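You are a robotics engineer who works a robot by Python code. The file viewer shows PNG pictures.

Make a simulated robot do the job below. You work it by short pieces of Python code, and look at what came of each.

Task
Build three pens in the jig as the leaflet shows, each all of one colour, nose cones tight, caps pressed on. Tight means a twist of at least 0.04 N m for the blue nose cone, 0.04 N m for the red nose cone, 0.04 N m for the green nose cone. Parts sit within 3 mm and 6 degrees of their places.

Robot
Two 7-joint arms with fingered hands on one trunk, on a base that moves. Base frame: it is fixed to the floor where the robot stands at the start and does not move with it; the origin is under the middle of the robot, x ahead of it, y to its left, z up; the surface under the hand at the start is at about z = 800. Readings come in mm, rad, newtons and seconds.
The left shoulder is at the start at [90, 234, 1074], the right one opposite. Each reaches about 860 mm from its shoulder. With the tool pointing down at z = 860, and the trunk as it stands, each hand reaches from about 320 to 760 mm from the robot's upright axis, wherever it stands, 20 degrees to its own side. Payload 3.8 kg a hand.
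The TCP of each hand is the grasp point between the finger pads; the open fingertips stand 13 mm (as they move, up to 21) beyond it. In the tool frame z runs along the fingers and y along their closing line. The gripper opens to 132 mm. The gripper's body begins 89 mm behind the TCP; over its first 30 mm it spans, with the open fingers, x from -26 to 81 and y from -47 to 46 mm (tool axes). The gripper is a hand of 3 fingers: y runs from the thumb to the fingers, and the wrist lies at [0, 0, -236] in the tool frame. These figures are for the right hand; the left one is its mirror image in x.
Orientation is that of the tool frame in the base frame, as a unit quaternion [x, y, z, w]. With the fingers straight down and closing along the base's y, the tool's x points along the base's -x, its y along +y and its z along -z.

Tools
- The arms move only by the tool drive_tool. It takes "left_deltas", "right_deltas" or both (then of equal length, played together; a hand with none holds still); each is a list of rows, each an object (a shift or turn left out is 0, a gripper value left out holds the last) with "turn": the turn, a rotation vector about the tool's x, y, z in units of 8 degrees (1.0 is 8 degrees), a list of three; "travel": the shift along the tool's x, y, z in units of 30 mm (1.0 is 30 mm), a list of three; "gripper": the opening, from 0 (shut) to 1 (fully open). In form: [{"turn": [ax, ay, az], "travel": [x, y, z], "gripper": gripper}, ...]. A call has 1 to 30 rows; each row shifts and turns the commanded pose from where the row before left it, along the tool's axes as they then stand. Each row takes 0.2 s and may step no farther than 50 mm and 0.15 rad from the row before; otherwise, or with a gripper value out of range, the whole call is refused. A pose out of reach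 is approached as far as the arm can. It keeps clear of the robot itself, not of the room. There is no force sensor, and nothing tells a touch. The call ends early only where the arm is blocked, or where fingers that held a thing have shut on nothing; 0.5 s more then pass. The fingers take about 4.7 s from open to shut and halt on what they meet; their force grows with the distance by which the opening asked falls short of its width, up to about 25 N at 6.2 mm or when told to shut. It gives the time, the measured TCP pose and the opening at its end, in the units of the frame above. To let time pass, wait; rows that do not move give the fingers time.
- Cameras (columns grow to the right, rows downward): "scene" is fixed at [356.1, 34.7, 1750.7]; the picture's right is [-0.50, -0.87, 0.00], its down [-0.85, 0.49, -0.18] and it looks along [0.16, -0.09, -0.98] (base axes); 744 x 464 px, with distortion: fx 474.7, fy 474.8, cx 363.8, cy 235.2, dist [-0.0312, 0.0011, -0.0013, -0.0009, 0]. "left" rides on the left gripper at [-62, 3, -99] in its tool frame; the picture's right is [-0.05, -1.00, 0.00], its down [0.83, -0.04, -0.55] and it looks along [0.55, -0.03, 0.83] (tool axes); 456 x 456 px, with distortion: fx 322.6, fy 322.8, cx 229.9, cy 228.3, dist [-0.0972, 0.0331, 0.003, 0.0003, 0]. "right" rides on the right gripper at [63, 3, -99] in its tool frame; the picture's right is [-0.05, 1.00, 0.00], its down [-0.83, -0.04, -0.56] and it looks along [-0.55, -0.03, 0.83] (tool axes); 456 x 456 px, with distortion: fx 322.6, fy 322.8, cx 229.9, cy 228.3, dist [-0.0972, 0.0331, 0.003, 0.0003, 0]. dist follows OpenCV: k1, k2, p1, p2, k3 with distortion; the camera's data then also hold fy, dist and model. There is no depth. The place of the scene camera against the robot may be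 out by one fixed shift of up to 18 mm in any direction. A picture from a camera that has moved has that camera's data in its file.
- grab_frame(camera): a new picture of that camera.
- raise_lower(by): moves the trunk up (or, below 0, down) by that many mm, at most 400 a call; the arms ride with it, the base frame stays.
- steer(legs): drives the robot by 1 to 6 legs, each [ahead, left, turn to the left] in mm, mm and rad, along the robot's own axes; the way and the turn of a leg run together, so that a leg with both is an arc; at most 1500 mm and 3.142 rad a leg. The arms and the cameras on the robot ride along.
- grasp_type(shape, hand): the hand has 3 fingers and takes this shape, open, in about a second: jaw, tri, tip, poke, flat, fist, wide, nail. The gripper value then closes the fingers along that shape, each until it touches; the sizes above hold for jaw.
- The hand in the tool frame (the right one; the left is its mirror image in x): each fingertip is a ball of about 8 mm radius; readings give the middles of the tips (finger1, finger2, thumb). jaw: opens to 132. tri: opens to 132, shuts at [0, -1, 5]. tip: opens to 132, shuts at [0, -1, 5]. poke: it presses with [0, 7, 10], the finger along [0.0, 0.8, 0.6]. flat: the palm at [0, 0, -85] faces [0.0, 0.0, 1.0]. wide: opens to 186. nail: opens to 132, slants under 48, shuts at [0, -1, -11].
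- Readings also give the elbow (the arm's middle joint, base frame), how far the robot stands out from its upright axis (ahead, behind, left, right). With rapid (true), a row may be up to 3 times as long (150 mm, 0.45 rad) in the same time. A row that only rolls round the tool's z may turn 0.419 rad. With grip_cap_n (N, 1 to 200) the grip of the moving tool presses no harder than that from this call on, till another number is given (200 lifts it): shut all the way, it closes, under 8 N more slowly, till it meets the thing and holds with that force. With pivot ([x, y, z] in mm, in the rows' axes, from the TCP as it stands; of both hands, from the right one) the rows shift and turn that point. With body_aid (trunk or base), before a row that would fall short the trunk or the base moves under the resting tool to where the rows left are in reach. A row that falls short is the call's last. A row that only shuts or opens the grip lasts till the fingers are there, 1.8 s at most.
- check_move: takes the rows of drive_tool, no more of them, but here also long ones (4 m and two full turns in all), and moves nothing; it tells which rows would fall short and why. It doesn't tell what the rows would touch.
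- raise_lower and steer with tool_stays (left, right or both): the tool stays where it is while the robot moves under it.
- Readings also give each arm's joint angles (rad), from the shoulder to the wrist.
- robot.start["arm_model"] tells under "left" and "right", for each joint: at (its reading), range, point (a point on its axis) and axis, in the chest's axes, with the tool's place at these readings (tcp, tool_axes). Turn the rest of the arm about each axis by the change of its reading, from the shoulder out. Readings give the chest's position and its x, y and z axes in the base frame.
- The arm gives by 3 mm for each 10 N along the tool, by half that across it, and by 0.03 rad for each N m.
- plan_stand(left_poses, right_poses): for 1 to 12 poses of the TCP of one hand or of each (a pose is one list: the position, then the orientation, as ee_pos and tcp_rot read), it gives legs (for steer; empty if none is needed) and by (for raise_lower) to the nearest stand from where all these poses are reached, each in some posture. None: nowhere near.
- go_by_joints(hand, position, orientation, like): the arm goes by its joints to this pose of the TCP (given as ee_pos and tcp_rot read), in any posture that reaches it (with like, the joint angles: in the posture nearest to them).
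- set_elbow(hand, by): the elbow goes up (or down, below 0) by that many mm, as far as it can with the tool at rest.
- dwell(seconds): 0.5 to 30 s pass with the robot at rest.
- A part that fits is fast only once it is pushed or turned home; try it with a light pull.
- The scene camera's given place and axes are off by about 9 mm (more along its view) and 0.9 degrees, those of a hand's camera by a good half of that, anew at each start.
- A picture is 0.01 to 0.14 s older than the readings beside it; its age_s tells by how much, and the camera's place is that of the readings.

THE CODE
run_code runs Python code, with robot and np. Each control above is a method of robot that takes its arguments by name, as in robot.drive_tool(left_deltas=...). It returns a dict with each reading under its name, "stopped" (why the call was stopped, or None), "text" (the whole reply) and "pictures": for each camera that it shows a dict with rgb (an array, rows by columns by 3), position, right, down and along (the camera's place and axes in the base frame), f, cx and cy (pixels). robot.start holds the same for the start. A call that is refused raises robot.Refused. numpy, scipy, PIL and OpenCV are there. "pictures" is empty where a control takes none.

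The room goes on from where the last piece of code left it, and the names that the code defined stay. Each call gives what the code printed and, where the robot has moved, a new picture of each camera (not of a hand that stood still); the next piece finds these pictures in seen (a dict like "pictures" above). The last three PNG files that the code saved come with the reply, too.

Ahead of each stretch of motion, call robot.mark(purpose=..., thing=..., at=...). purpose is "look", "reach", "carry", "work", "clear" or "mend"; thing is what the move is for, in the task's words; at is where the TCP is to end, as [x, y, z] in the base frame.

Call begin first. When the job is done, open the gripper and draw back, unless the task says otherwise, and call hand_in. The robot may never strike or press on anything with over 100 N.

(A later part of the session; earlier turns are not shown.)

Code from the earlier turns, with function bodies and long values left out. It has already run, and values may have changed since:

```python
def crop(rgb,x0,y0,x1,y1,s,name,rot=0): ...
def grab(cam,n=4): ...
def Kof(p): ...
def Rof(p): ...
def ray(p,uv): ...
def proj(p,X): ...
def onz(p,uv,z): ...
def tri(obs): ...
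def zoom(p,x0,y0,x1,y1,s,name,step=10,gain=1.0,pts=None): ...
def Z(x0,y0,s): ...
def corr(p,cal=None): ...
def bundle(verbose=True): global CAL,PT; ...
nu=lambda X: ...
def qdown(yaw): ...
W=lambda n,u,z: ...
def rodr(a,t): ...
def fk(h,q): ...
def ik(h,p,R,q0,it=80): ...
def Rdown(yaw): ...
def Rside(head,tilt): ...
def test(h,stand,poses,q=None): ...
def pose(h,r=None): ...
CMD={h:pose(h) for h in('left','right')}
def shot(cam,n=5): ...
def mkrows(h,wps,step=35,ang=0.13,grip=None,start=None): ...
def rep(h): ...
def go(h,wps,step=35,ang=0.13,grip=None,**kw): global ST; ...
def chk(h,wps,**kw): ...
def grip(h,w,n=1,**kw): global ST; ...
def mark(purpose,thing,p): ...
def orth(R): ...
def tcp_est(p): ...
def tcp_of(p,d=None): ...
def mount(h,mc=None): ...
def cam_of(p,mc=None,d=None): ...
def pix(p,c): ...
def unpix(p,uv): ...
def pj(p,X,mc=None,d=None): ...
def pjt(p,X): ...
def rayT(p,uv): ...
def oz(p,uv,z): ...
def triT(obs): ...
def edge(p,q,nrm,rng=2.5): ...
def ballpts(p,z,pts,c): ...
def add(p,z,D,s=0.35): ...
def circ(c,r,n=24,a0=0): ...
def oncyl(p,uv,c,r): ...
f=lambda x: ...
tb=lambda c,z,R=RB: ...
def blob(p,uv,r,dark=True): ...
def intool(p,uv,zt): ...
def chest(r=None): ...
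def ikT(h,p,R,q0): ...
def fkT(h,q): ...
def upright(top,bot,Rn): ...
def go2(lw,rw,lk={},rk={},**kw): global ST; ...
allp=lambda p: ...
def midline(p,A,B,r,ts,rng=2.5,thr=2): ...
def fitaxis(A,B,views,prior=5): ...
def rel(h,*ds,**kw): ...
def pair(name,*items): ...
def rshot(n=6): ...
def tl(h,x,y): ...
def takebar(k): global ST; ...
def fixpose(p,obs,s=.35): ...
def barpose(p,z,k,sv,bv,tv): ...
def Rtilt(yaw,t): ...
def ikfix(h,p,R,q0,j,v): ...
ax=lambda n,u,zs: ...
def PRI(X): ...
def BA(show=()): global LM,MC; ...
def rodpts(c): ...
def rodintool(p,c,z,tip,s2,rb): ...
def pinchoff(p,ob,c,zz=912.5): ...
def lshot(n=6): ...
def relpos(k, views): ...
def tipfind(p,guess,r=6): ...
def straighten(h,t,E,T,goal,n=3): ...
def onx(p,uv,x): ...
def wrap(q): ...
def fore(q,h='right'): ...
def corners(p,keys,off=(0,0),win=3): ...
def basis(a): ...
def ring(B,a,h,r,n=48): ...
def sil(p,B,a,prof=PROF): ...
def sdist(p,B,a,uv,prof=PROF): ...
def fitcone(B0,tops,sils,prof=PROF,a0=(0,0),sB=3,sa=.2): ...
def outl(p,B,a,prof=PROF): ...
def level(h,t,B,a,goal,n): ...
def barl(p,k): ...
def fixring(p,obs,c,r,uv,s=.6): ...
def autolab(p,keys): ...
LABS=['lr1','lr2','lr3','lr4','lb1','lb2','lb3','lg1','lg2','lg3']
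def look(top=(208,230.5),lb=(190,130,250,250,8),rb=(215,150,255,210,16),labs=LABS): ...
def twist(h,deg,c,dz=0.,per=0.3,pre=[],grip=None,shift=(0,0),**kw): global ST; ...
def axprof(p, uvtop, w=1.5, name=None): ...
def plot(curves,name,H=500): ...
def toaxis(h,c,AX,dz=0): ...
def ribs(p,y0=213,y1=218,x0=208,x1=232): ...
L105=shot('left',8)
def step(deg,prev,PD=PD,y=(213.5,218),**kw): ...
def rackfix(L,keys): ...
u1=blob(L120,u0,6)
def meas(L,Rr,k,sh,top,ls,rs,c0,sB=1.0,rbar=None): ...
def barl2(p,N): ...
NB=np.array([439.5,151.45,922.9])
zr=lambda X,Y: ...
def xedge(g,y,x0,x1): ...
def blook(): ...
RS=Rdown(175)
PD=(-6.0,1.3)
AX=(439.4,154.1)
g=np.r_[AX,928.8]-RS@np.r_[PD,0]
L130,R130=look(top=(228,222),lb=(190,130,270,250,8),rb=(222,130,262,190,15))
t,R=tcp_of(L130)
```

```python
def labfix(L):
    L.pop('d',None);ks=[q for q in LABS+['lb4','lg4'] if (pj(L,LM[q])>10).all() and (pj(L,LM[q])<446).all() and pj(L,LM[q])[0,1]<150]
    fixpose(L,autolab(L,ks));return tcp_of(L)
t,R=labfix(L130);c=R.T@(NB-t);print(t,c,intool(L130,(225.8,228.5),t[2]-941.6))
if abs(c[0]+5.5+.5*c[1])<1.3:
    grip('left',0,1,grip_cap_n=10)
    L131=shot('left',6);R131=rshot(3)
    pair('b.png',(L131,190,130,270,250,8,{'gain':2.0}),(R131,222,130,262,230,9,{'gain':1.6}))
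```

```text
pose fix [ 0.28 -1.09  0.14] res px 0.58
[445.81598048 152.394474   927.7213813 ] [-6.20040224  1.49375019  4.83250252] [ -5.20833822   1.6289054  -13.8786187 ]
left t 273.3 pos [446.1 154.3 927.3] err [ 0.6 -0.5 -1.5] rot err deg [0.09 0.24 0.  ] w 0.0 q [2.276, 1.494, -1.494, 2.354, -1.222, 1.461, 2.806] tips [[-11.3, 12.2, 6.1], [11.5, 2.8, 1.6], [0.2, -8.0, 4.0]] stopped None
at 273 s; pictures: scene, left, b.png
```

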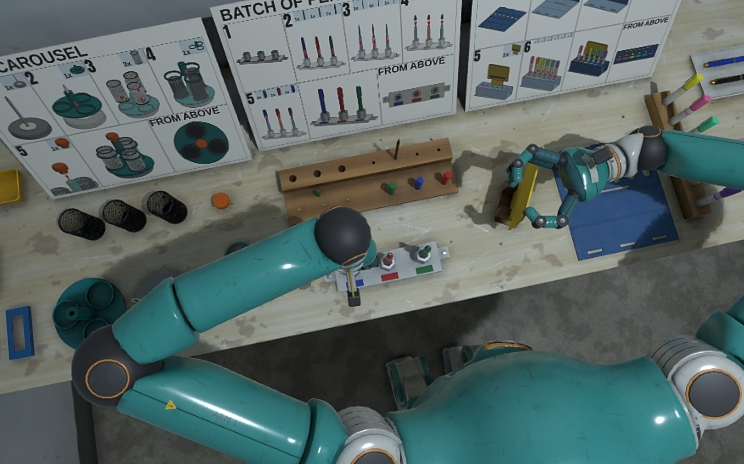

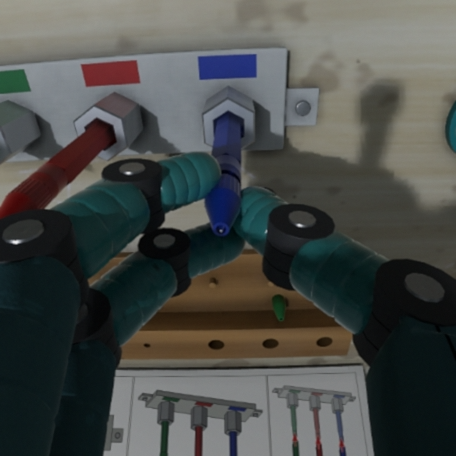

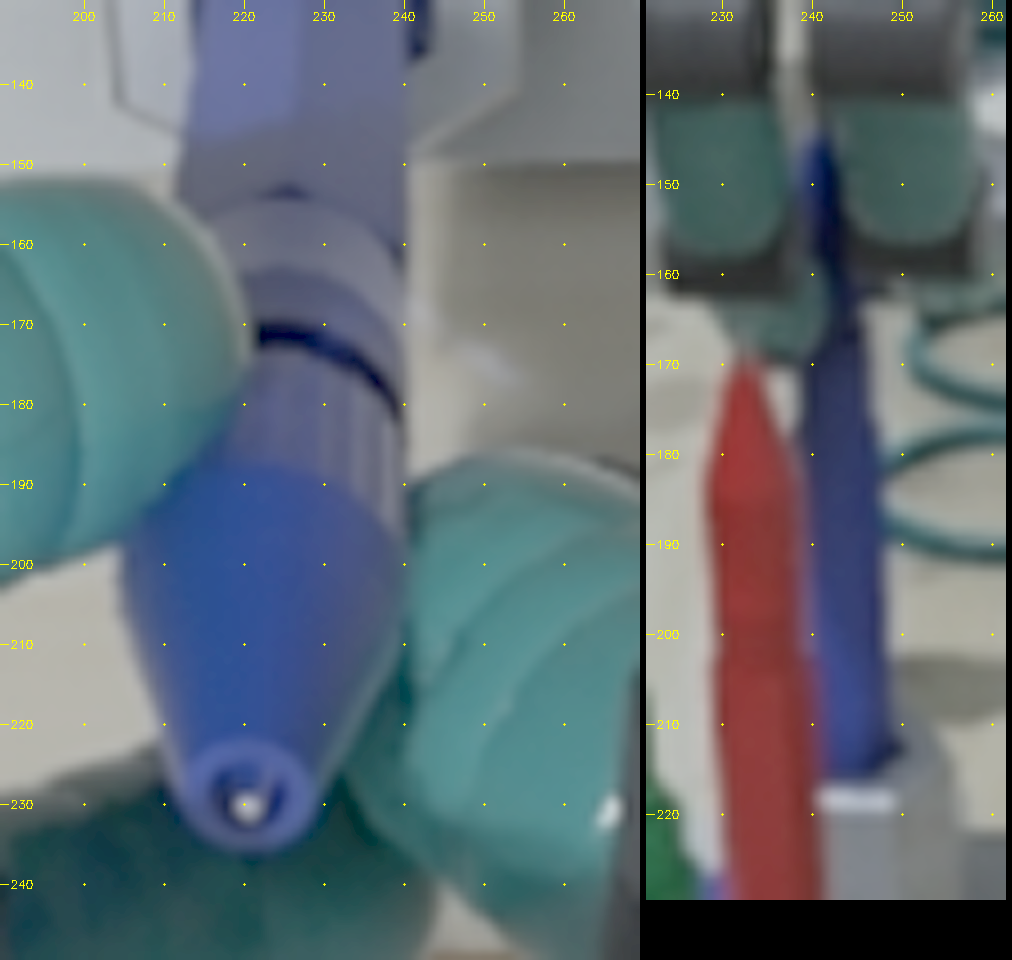

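```python
PD=(-5.8,2.4)
twist('left',330,PD,pre=[toaxis('left',PD,AX,-1.0)],per=0.305)
L132=shot('left',6);R132=rshot(3)
pair('b.png',(L131,195,150,255,250,8,{'gain':2.0}),(L132,195,150,255,250,8,{'gain':2.0}),(R132,222,130,262,230,8,{'gain':1.6}))
plot([ribs(p,180,186,220,238) for p in (L131,L132)],'a.png',300)
```

```text
left t 277.7 pos [444.2 155.7 924.8] err [ 0.6 -3.  -3. ] rot err deg [-0.04  0.11 -0.27] w 0.0 q [1.937, 1.463, -1.089, 2.354, -1.253, 1.614, -2.908] tips [[-11.3, 12.2, 6.1], [11.5, 2.8, 1.6], [0.2, -8.0, 4.0]] stopped None
yaw -155.0 axis cmd [439.4 154.1 927.8]
at 278 s; pictures: scene, left, b.png, a.png
```

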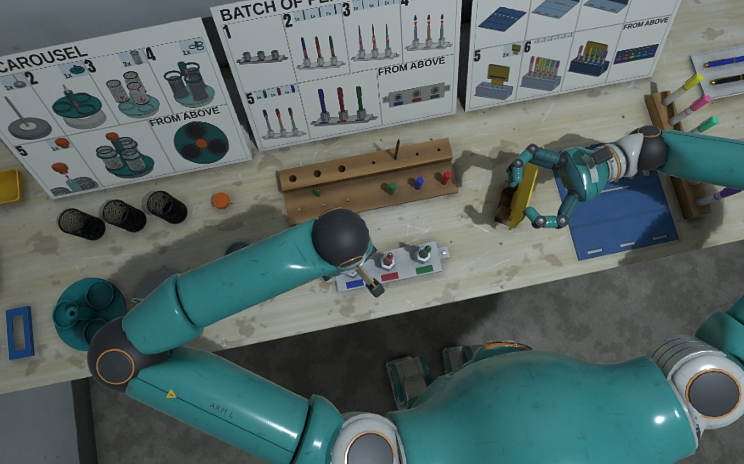

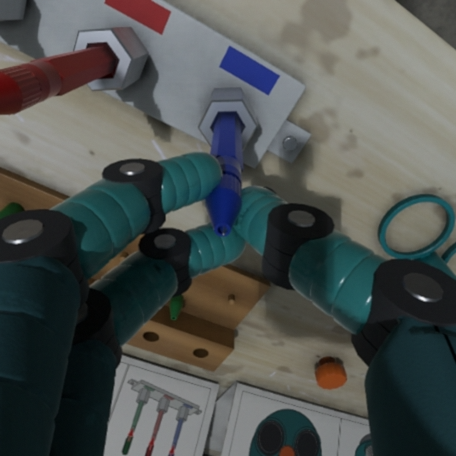

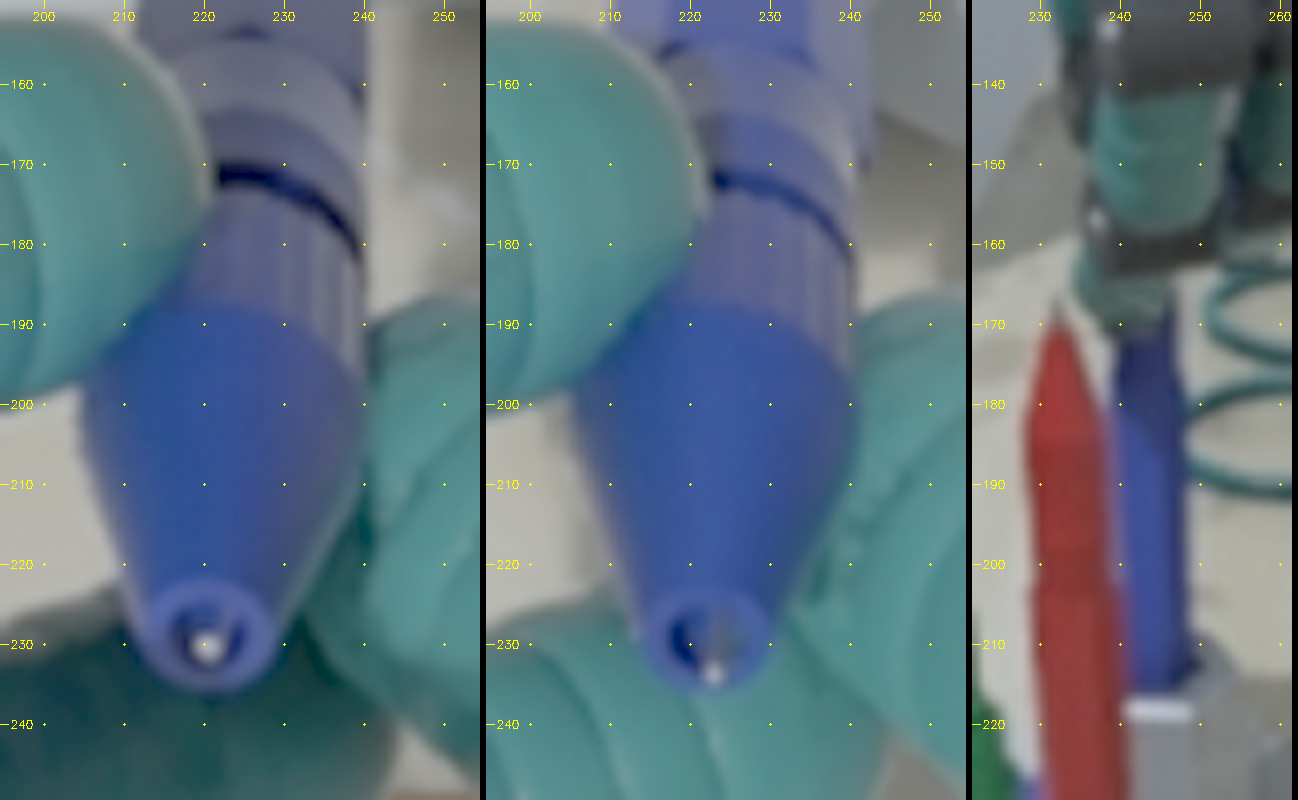

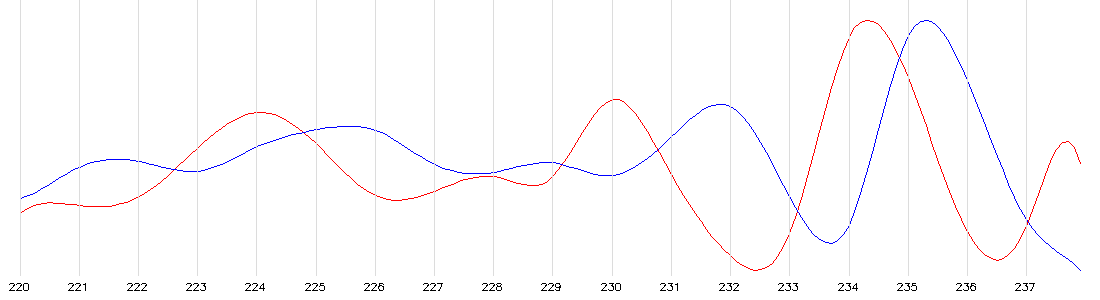

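```python
def rewind(N,deg=330,dz=0.):
    grip('left',16,1)
    twist('left',-deg,PD,per=0.305,pre=[(0,0,dz)] if dz else [])
    L=shot('left',4);t,R=labfix(L);c=R.T@(N-t);off=c[0]+5.2+.5*c[1];print('tcp',t.round(1),'cone in tool',c.round(2),'off line',round(off,2))
    return L,abs(off)<1.4 and abs(c[1]-2)<2
def show(La,Lb,rb=(222,130,262,230,8)):
    Rr=rshot(3)
    pair('b.png',(La,195,150,255,250,8,{'gain':2.0}),(Lb,195,150,255,250,8,{'gain':2.0}),(Rr,*rb,{'gain':1.6}))
    plot([ribs(p,179,185,220,238) for p in (La,Lb)],'a.png',300)
L133,ok=rewind(NB)
if ok:
    grip('left',0,1,grip_cap_n=10);L134=shot('left',6)
    twist('left',330,PD,per=0.305,pre=[(0,0,-0.6)]);L135=shot('left',6);show(L134,L135)
```

```text
left t 278.9 pos [444.3 155.4 925. ] err [ 0.7 -3.3 -2.8] rot err deg [ 0.11  0.04 -0.04] w 15.9 q [1.939, 1.461, -1.089, 2.354, -1.253, 1.614, -2.904] tips [[-11.7, 15.5, 6.0], [12.7, 15.0, 3.7], [0.1, -16.8, 4.1]] stopped None
left t 283.1 pos [446.9 154.5 925.6] err [ 1.6 -1.5 -2.2] rot err deg [-0.01  0.11 -0.13] w 15.5 q [2.288, 1.499, -1.508, 2.354, -1.222, 1.457, 2.803] tips [[-11.7, 15.5, 6.0], [11.6, 15.7, 4.7], [0.1, -16.8, 4.1]] stopped None
yaw 175.0 axis cmd [439.4 154.1 927.8]
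pose fix [ 0.16 -1.09  0.79] res px 0.7
tcp [445.7 153.8 927.1] cone in tool [-5.94  2.86  4.24] off line 0.69
left t 284.5 pos [446.6 154.5 925.6] err [ 1.2 -1.5 -2.2] rot err deg [ 0.09  0.24 -0.13] w 1.0 q [2.288, 1.499, -1.508, 2.354, -1.22, 1.457, 2.801] tips [[-12.7, 10.7, 5.9], [11.6, 1.5, 2.7], [0.4, -8.4, 4.7]] stopped None
left t 289.0 pos [443.7 156.5 925.3] err [ 0.1 -2.2 -1.9] rot err deg [-0.09  0.21 -0.04] w 1.9 q [1.925, 1.464, -1.08, 2.356, -1.255, 1.613, -2.909] tips [[-12.7, 10.4, 5.7], [11.8, 3.2, 4.2], [1.1, -10.0, 3.6]] stopped None
yaw -155.0 axis cmd [439.4 154.1 927.2]
at 289 s; pictures: scene, b.png, a.png
```

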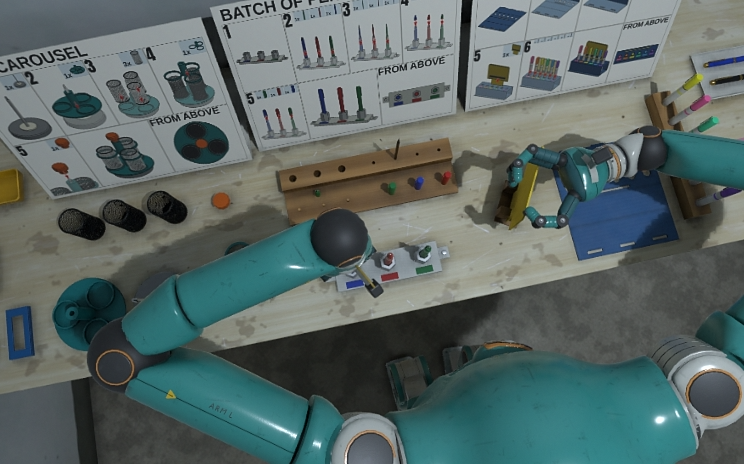

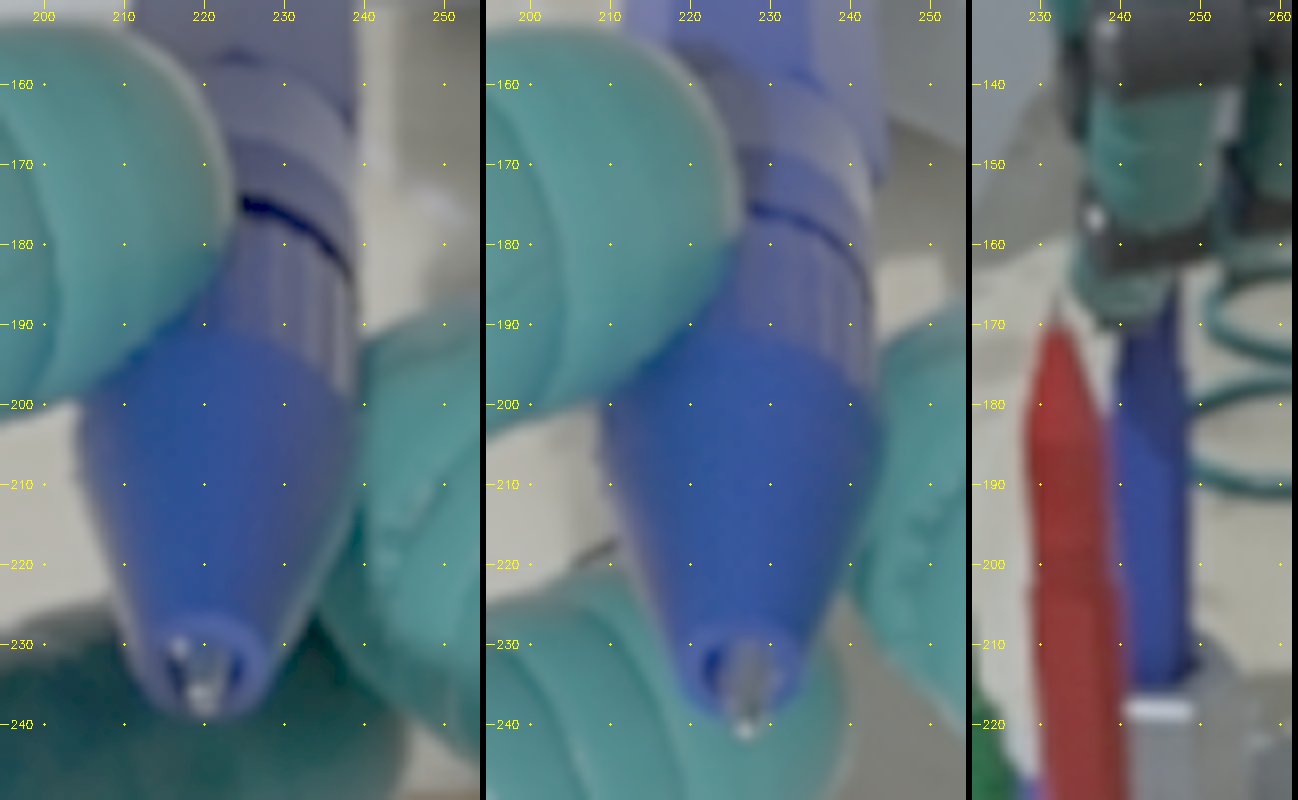

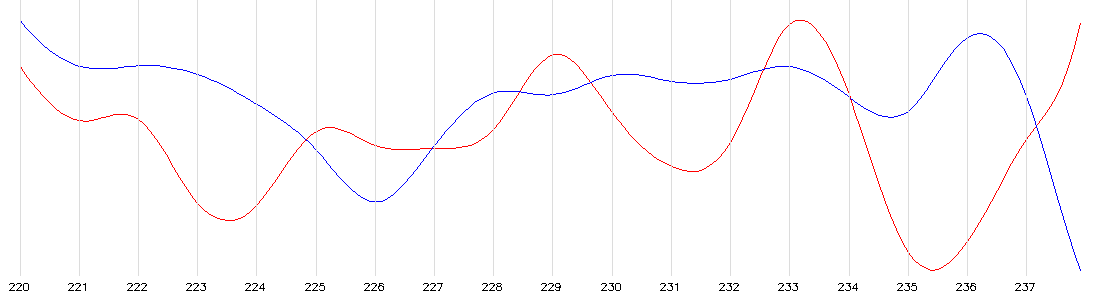

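```python
L136,ok=rewind(NB)
if ok:
    grip('left',0,1,grip_cap_n=10);L137=shot('left',6)
    AX=(439.3,153.8)
    twist('left',330,PD,per=0.305,pre=[toaxis('left',PD,AX,-0.4)]);L138=shot('left',6);show(L137,L138)
```

```text
left t 290.1 pos [443.7 156.5 925.4] err [ 0.1 -2.2 -1.8] rot err deg [-0.09  0.21  0.08] w 15.2 q [1.925, 1.464, -1.08, 2.356, -1.255, 1.613, -2.906] tips [[-11.5, 16.2, 5.4], [12.1, 15.3, 4.6], [0.1, -17.2, 4.1]] stopped None
left t 294.3 pos [445.8 154.9 925.7] err [ 0.4 -1.1 -1.5] rot err deg [-0.1  -0.13  0.  ] w 15.7 q [2.288, 1.501, -1.506, 2.361, -1.223, 1.456, 2.808] tips [[-11.5, 16.2, 5.4], [12.4, 17.4, 5.7], [0.1, -17.2, 4.1]] stopped None
yaw 175.0 axis cmd [439.4 154.1 927.2]
pose fix [-0.55 -1.41  0.29] res px 0.8
tcp [444.5 153.4 926.3] cone in tool [-4.84  2.39  3.43] off line 1.56
at 294 s; pictures: scene, right, left
```

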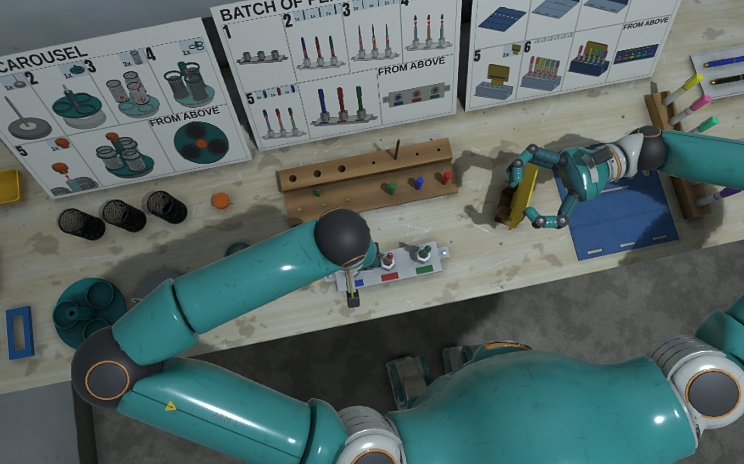

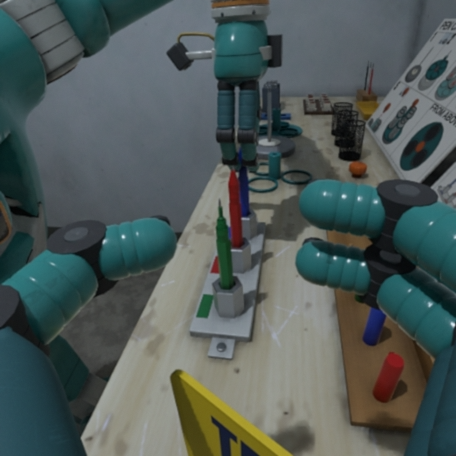

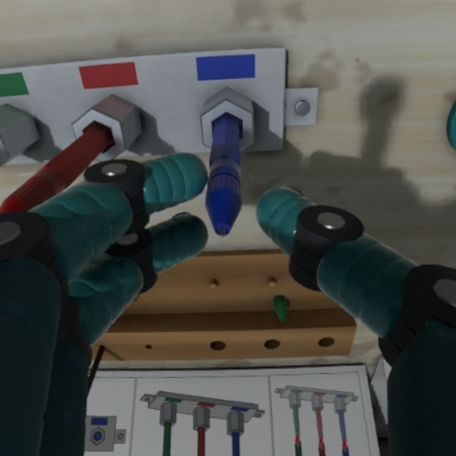

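```python
rel('left',(0.6,-0.6,0,1))
L136=shot('left',4);t,R=labfix(L136);c=R.T@(NB-t);off=c[0]+5.2+.5*c[1];print(c,off)
if abs(off)<1.4:
    grip('left',0,1,grip_cap_n=10);L137=shot('left',6)
    AX=(439.4,153.8);PD=(-5.8,2.2)
    twist('left',330,PD,per=0.305,pre=[toaxis('left',PD,AX,-0.5)]);L138=shot('left',6);show(L137,L138)
```

```text
left t 294.7 pos [446.  153.7 926. ] err [-0.  -1.7 -1.2] rot err deg [ 0.01 -0.11 -0.13] w 15.7 q [2.288, 1.499, -1.506, 2.358, -1.225, 1.456, 2.803] tips [[-11.5, 16.2, 5.4], [12.4, 17.4, 5.7], [0.1, -17.2, 4.1]] stopped None
pose fix [-0.25 -0.84  0.62] res px 0.6
[-5.88871588  2.06094754  3.49799575] 0.34175788662833906
left t 296.1 pos [445.8 153.5 925.8] err [-0.2 -1.9 -1.4] rot err deg [-0.11 -0.01 -0.13] w 1.8 q [2.286, 1.499, -1.506, 2.358, -1.225, 1.456, 2.801] tips [[-11.4, 12.0, 5.7], [11.6, 1.9, 1.9], [0.0, -7.1, 2.9]] stopped None
left t 300.6 pos [443.9 155.7 924.7] err [ 0.2 -2.5 -2. ] rot err deg [-0.09  0.21 -0.04] w 0.0 q [1.939, 1.464, -1.093, 2.356, -1.255, 1.611, -2.908] tips [[-11.4, 12.0, 5.7], [12.4, 1.8, 4.0], [0.2, -8.1, 4.2]] stopped None
yaw -155.0 axis cmd [439.4 153.8 926.7]
at 301 s; pictures: scene, left, b.png, a.png
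```

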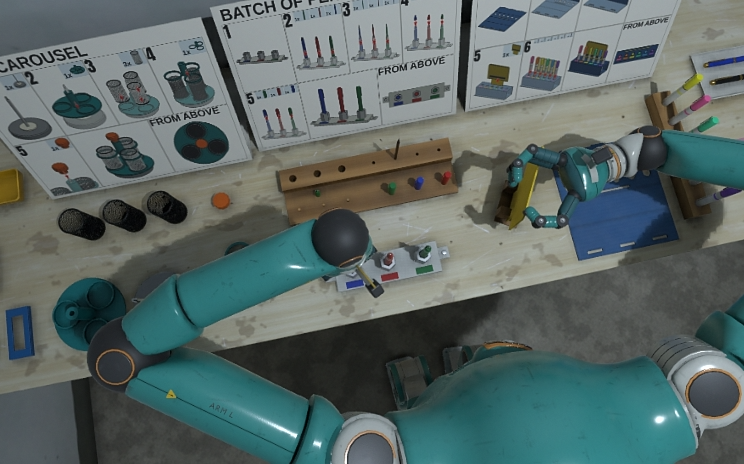

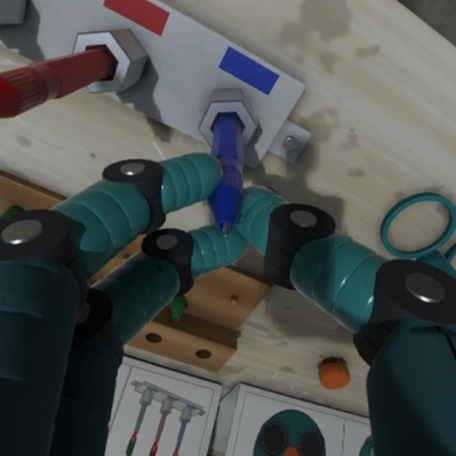

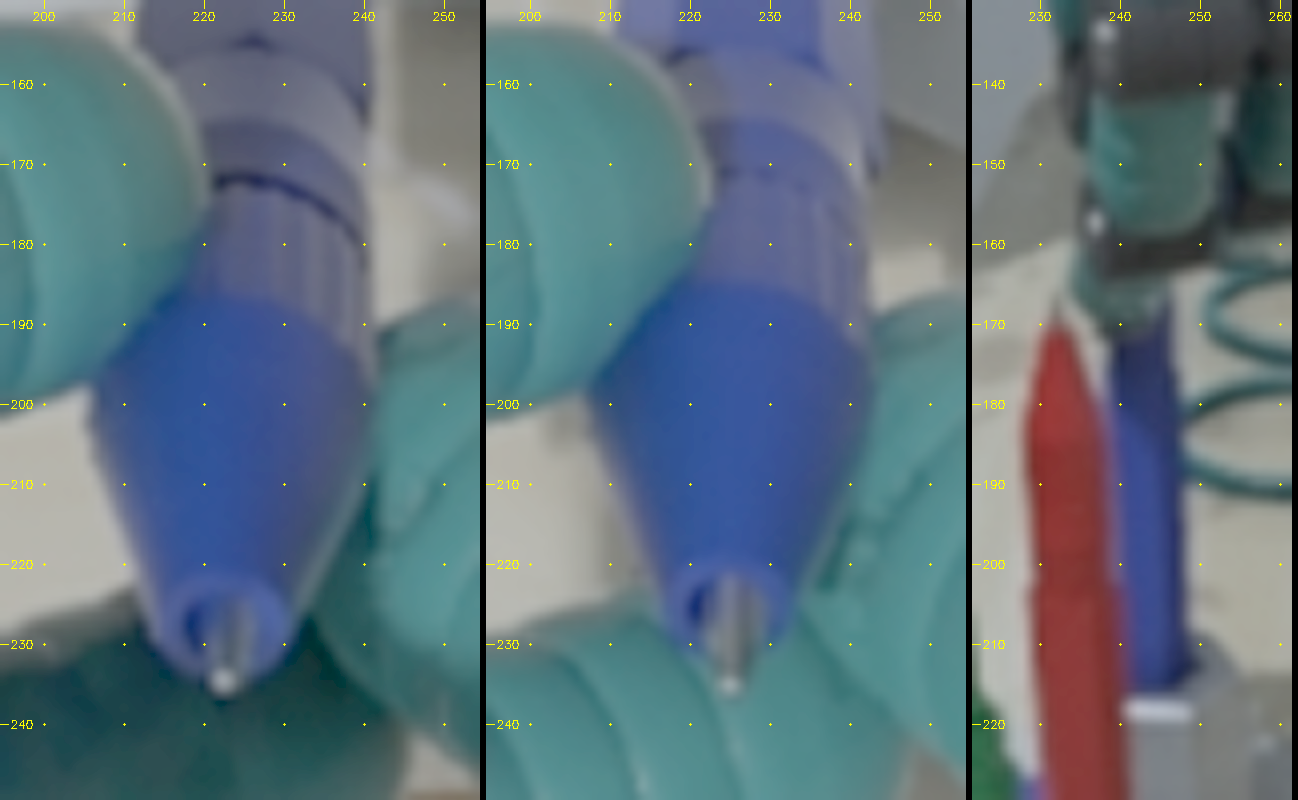

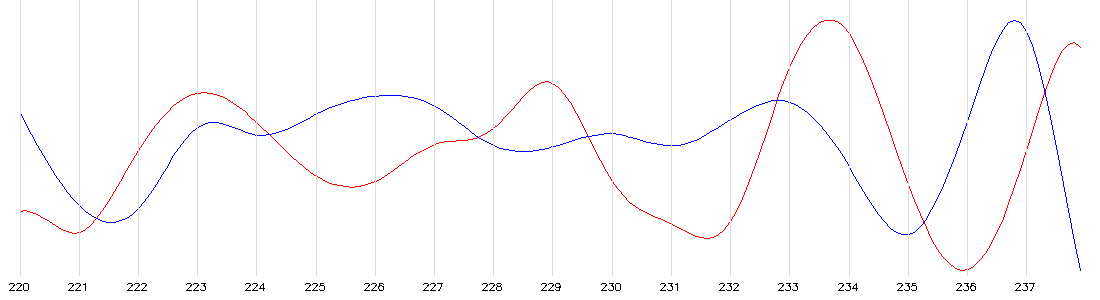

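```python
PD=(-6.1,2.0)
L139,ok=rewind(NB)
if ok:
    grip('left',0,1,grip_cap_n=16);L140=shot('left',6)
    PD=(-5.9,2.2)
    twist('left',100,PD,per=0.3,pre=[(0,0,-0.3)]);L141=shot('left',6);show(L140,L141)
```

```text
left t 301.7 pos [443.9 155.7 924.8] err [ 0.2 -2.5 -1.9] rot err deg [-0.09  0.21  0.08] w 15.2 q [1.941, 1.464, -1.093, 2.358, -1.255, 1.611, -2.904] tips [[-12.1, 16.3, 5.3], [12.2, 14.0, 4.4], [-0.1, -17.4, 4.0]] stopped None
left t 306.0 pos [445.9 154.1 925.4] err [ 0.6 -1.2 -1.3] rot err deg [-0.13  0.1   0.  ] w 15.4 q [2.271, 1.496, -1.489, 2.356, -1.225, 1.459, 2.81] tips [[-12.1, 16.3, 5.3], [12.1, 15.6, 4.7], [-0.1, -17.4, 4.0]] stopped None
yaw 175.0 axis cmd [439.  153.9 926.7]
pose fix [ 0.04 -1.16  0.82] res px 0.56
tcp [445.  152.1 925.9] cone in tool [-5.38  1.09  3.02] off line 0.36
left t 307.4 pos [445.5 153.7 925.3] err [ 0.2 -1.6 -1.4] rot err deg [-0.14  0.21 -0.13] w 0.7 q [2.269, 1.496, -1.487, 2.356, -1.223, 1.459, 2.808] tips [[-12.2, 12.1, 6.1], [12.3, 1.2, 2.6], [0.7, -6.4, 2.8]] stopped None
left t 309.3 pos [443.9 146.3 925.3] err [ 4.1 -1.  -1.1] rot err deg [ 0.16  0.01 -0.54] w 0.1 q [2.203, 1.468, -1.398, 2.365, -1.232, 1.491, 1.1] tips [[-11.7, -4.1, 0.0], [11.6, -2.0, 1.7], [-0.3, -5.6, 1.9]] stopped None
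yaw 75.0 axis cmd [439.2 153.6 926.4]
at 309 s; pictures: scene, right, left, b.png, a.png
```

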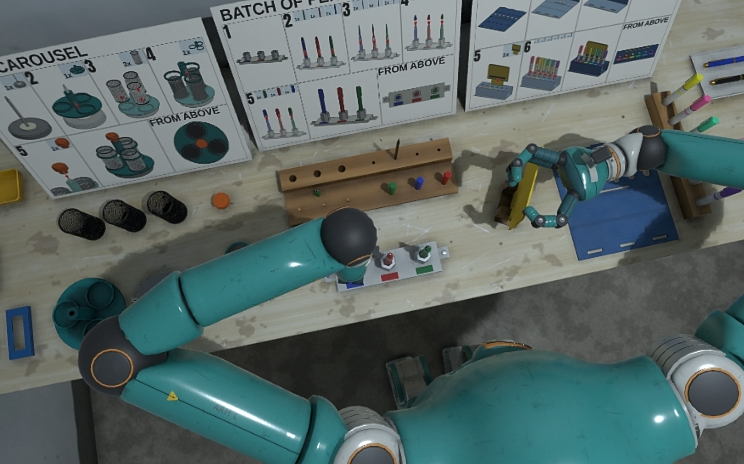

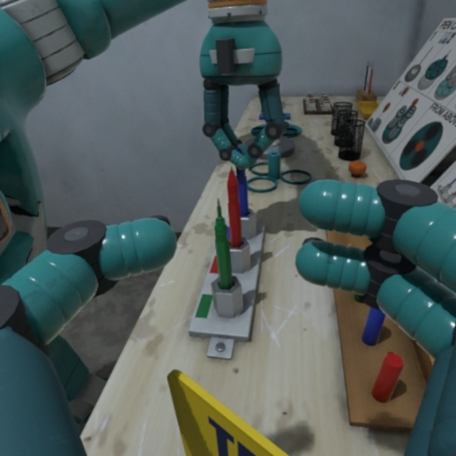

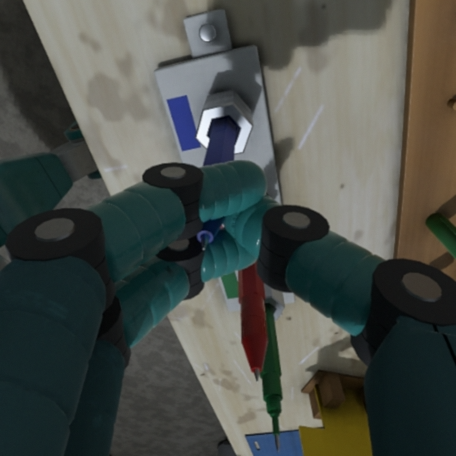

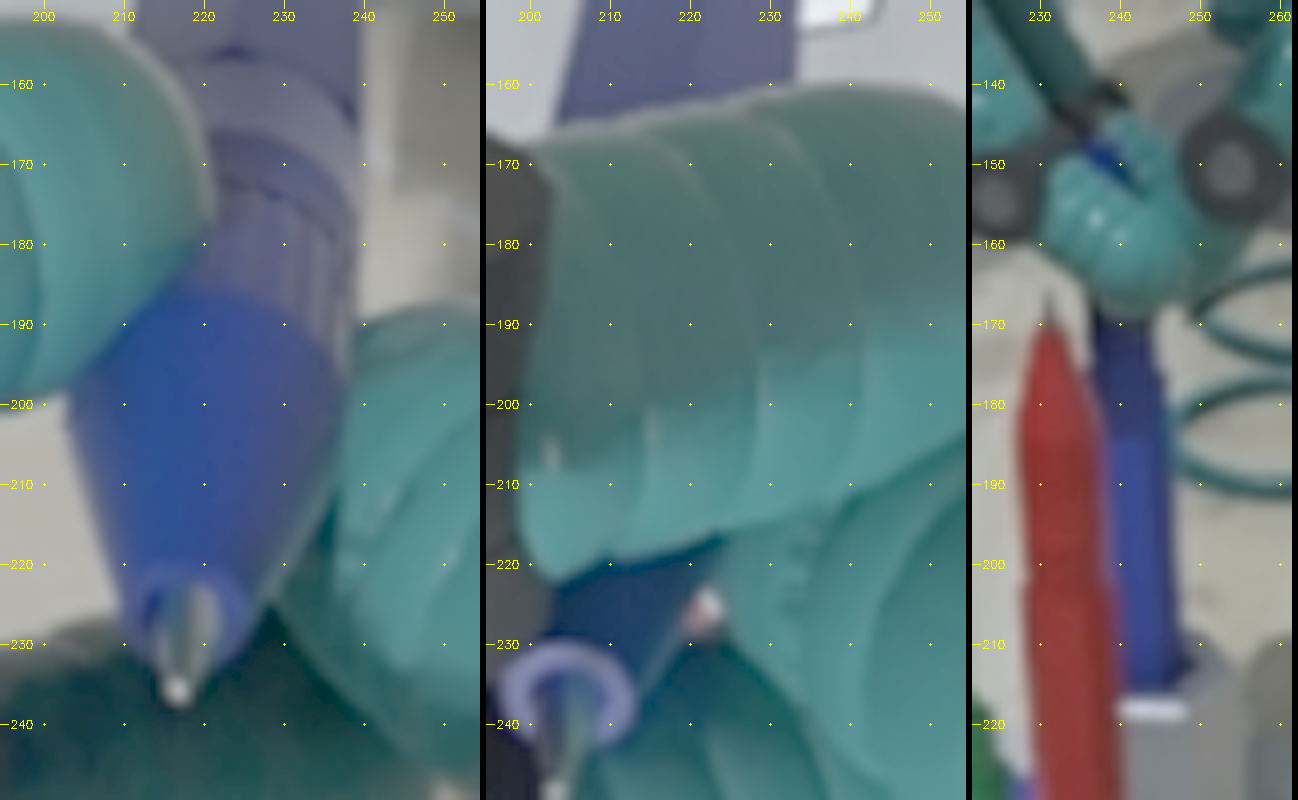

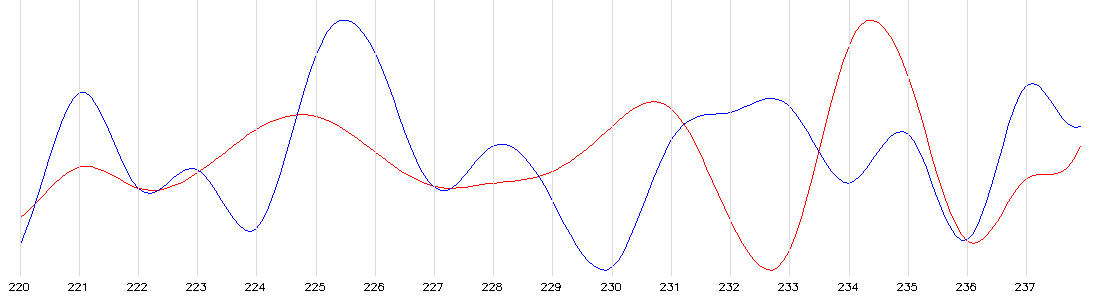

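```python
grip('left',16,1)
L142=shot('left',6);R142=rshot(3)
pair('b.png',(L139,195,140,255,250,8,{'gain':2.0}),(L142,195,140,255,250,8,{'gain':2.0}),(R142,222,130,262,230,8,{'gain':1.6}))
t,R=labfix(L142);print(t,R.T@(NB-t))
```

```text
left t 310.6 pos [446.5 146.6 927.6] err [ 6.7 -0.8  1.2] rot err deg [ 0.17 -0.32 -0.59] w 14.6 q [2.206, 1.468, -1.396, 2.356, -1.232, 1.496, 1.091] tips [[-11.8, 4.5, -0.3], [12.3, 16.2, 5.5], [0.1, -17.6, 3.7]] stopped None
pose fix [ 2.39  0.2  -0.21] res px 0.78
[445.62752429 146.10537567 926.05905318] [-3.49353173  7.33893765  3.16645074]
at 311 s; pictures: scene, right, left, b.png
```

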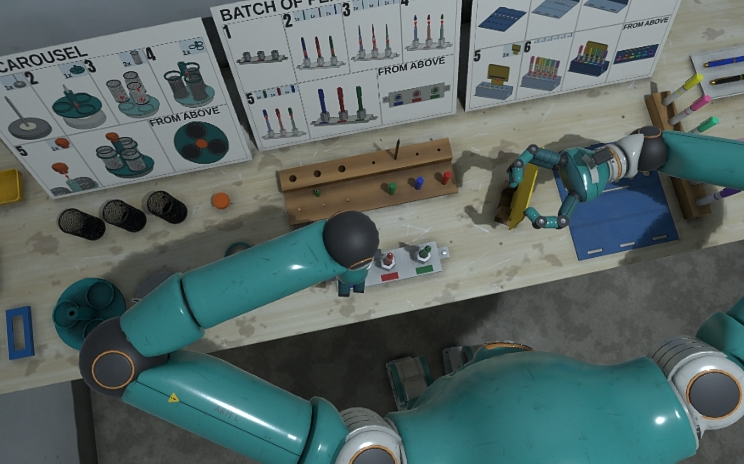

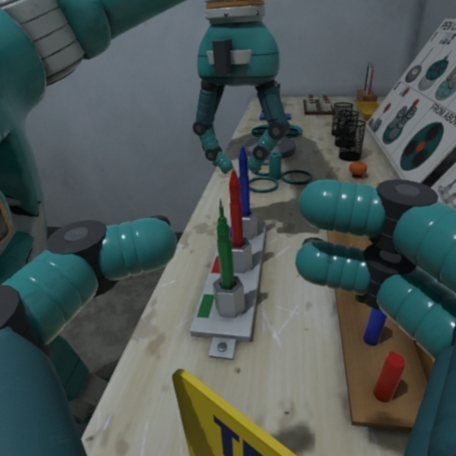

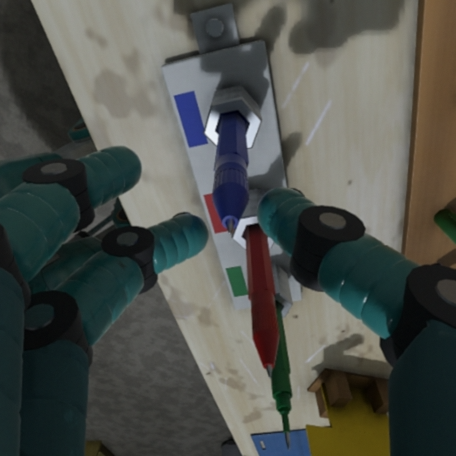

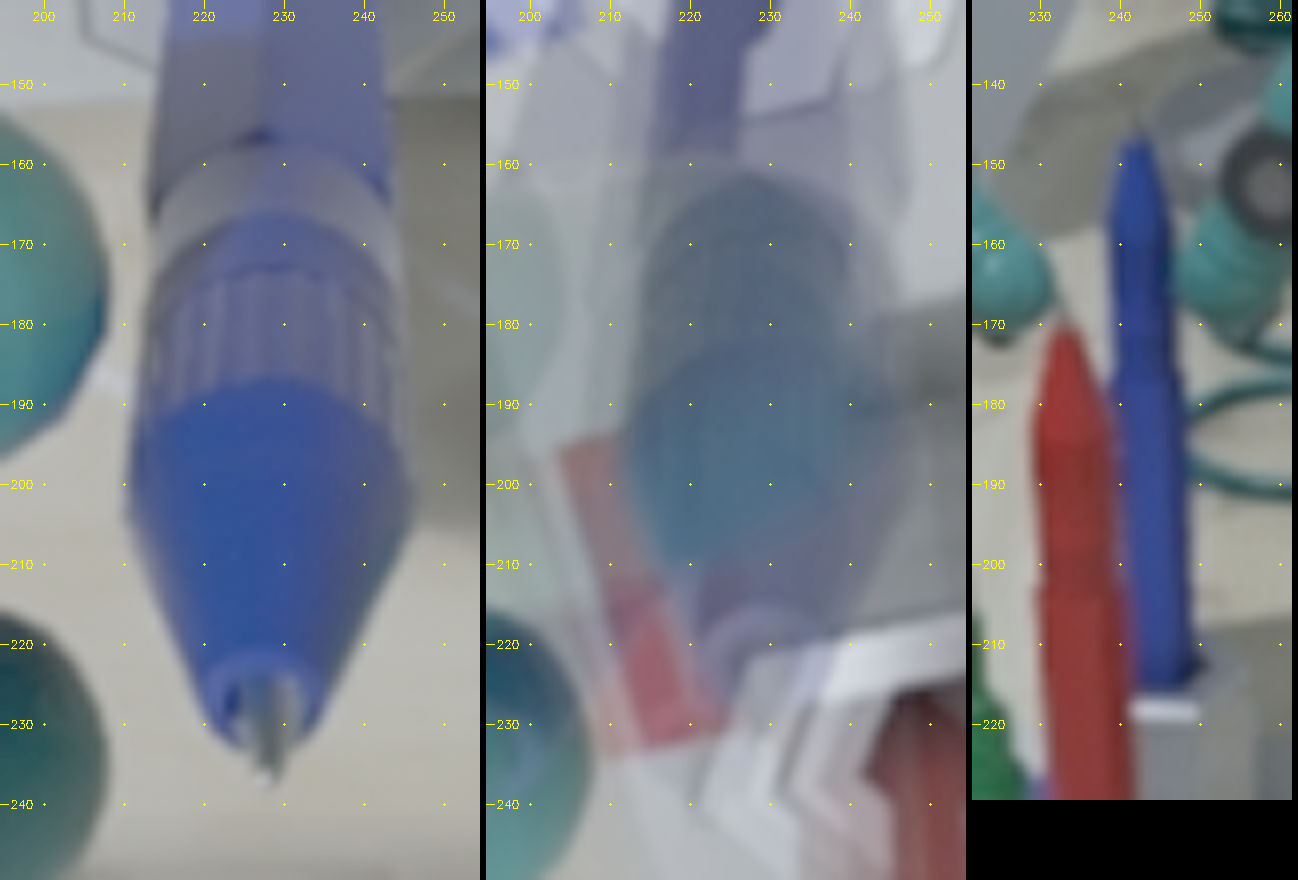

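```python
ST=robot.dwell(seconds=0.5);rep('left')
L142=shot('left',6);R142=rshot(3)
pair('b.png',(L139,195,140,255,250,8,{'gain':2.0}),(L142,195,140,255,250,8,{'gain':2.0}),(R142,222,130,262,230,8,{'gain':1.6}))
t,R=labfix(L142);print(t,R.T@(NB-t));print(ST['text'])
```

```text
left t 311.6 pos [440.1 145.9 924.3] err [ 0.2 -1.5 -2.1] rot err deg [ 0.23  0.25 -0.18] w 15.5 q [2.203, 1.468, -1.4, 2.368, -1.229, 1.489, 1.108] tips [[-12.7, 17.0, 5.9], [12.3, 16.2, 5.5], [0.1, -17.6, 3.7]] stopped None
pose fix [-0.79 -1.41  0.43] res px 0.36
[439.28666668 144.88394071 924.91360441] [-6.38958782  1.50843675  2.0275686 ]
clock: 311.6
left_ee_pos: [463.6, -3.5, 924.3]
left_tcp_rot: [-0.47, 0.883, 0.003, 0.0]
left_gripper_width: 15.5
left_shape: jaw
left_fingertips: [[-12.7, 17.0, 5.9], [12.3, 16.2, 5.5], [0.1, -17.6, 3.7]]
left_joint angles: [2.203, 1.468, -1.4, 2.368, -1.229, 1.489, 1.108]
left_elbow: [472.8, 294.1, 1178.2]
right_ee_pos: [411.8, -274.1, 1009.5]
right_tcp_rot: [0.541, 0.454, 0.541, -0.457]
right_gripper_width: 37.7
right_shape: nail
right_fingertips: [[11.5, 27.8, -9.5], [-11.6, 27.9, -9.6], [0.3, -28.9, -10.5]]
right_joint angles: [2.232, 1.546, -2.1, 2.08, -2.637, -0.956, -0.684]
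right_elbow: [139.4, -621.0, 1160.2]
trunk travel left (down, up): [-368.0, 114.0]
robot x, y, heading: [58.9, -70.2, -0.328]
stands out: [495.0, 280.0, 546.0, 577.0]
chest position: [100.4, -82.1, 1067.1]
chest axes: [[0.8395, -0.2867, -0.4616], [0.3232, 0.9463, 0.0], [0.4369, -0.1492, 0.8871]]
at 312 s; pictures: scene, left, b.png
```

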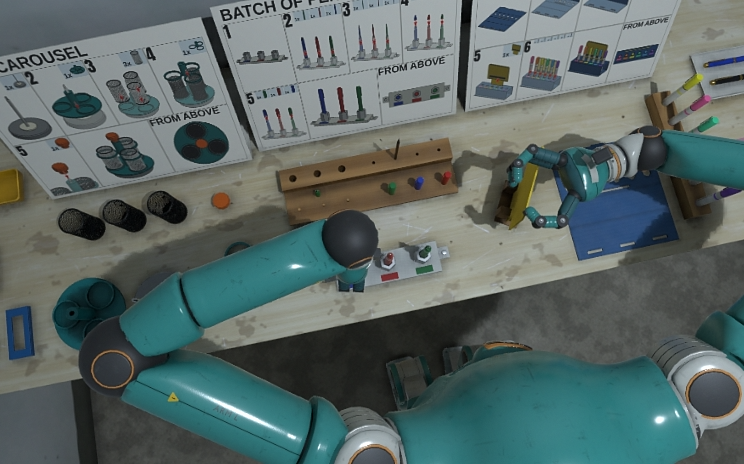

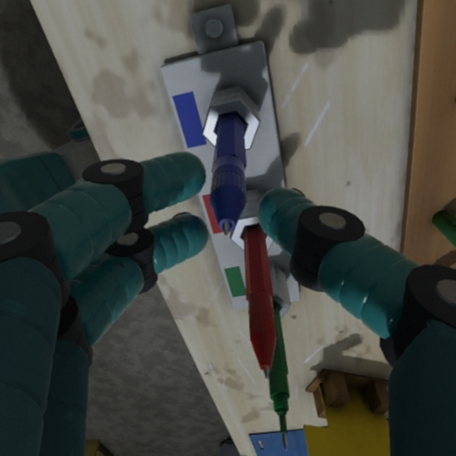

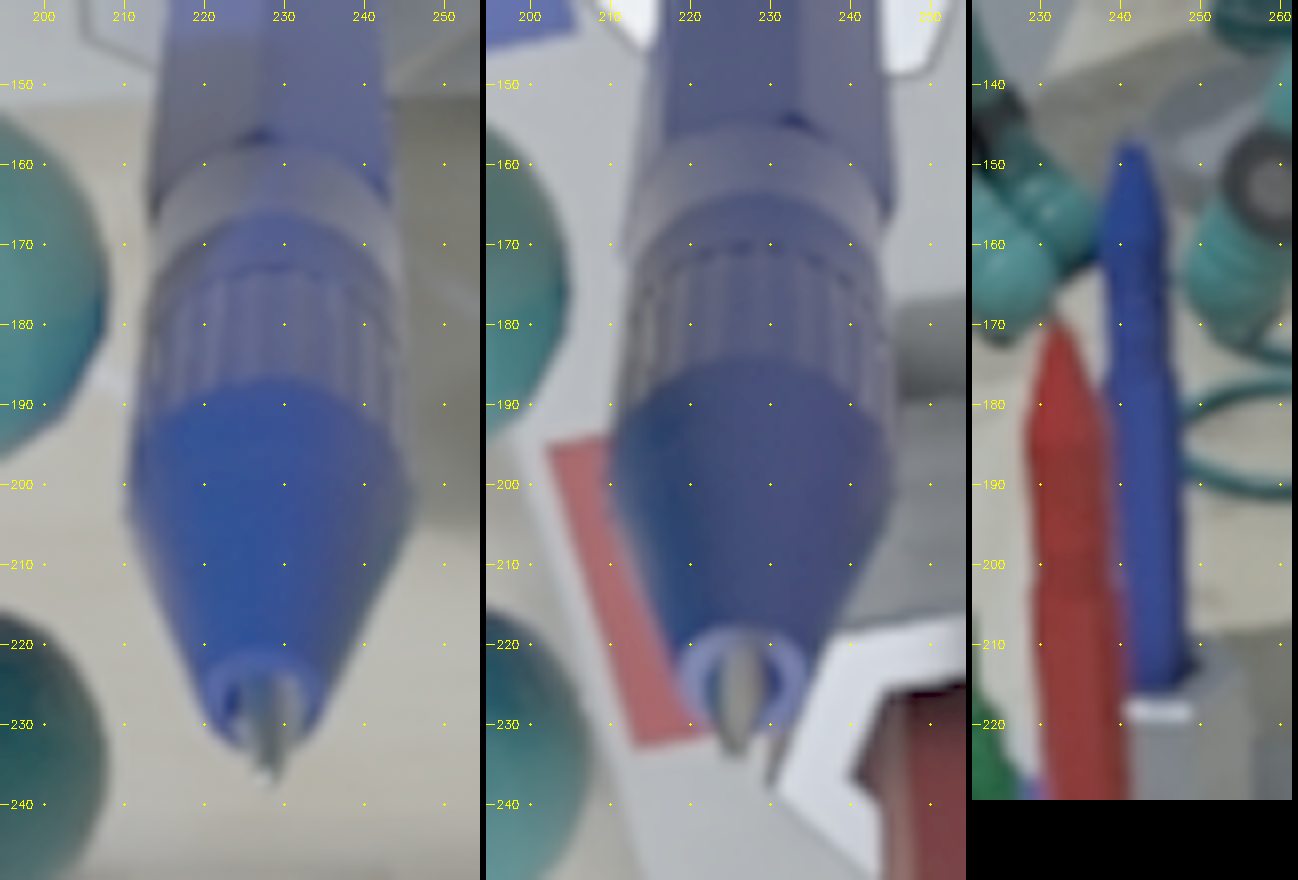

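```python
PD=(6.1,0.9);AX=(439.4,153.8)
p,R=CMD['left'];mark('mend','blue nose cone',np.r_[AX,927]-R@np.r_[PD,0])
d=toaxis('left',PD,AX,0.7);rel('left',(*d,2))
L143=shot('left',6);t,R=labfix(L143);print(t,R.T@(NB-t))
pair('b.png',(L105,205,185,255,275,10,{'gain':2.0}),(L143,205,185,255,275,10,{'gain':2.0}))
```

```text
left t 312.3 pos [441.3 157.5 926.2] err [-0.5 -2.  -0.9] rot err deg [ 0.15  0.33 -0.18] w 15.5 q [2.192, 1.51, -1.395, 2.37, -1.227, 1.496, 1.066] tips [[-12.7, 17.0, 5.9], [12.3, 16.2, 5.5], [0.1, -17.6, 3.7]] stopped None
pose fix [-0.28 -1.61  0.35] res px 0.24
[440.81819452 156.19113674 926.52216417] [4.92027834 0.01208959 3.62309295]
at 312 s; pictures: scene, left, b.png
```

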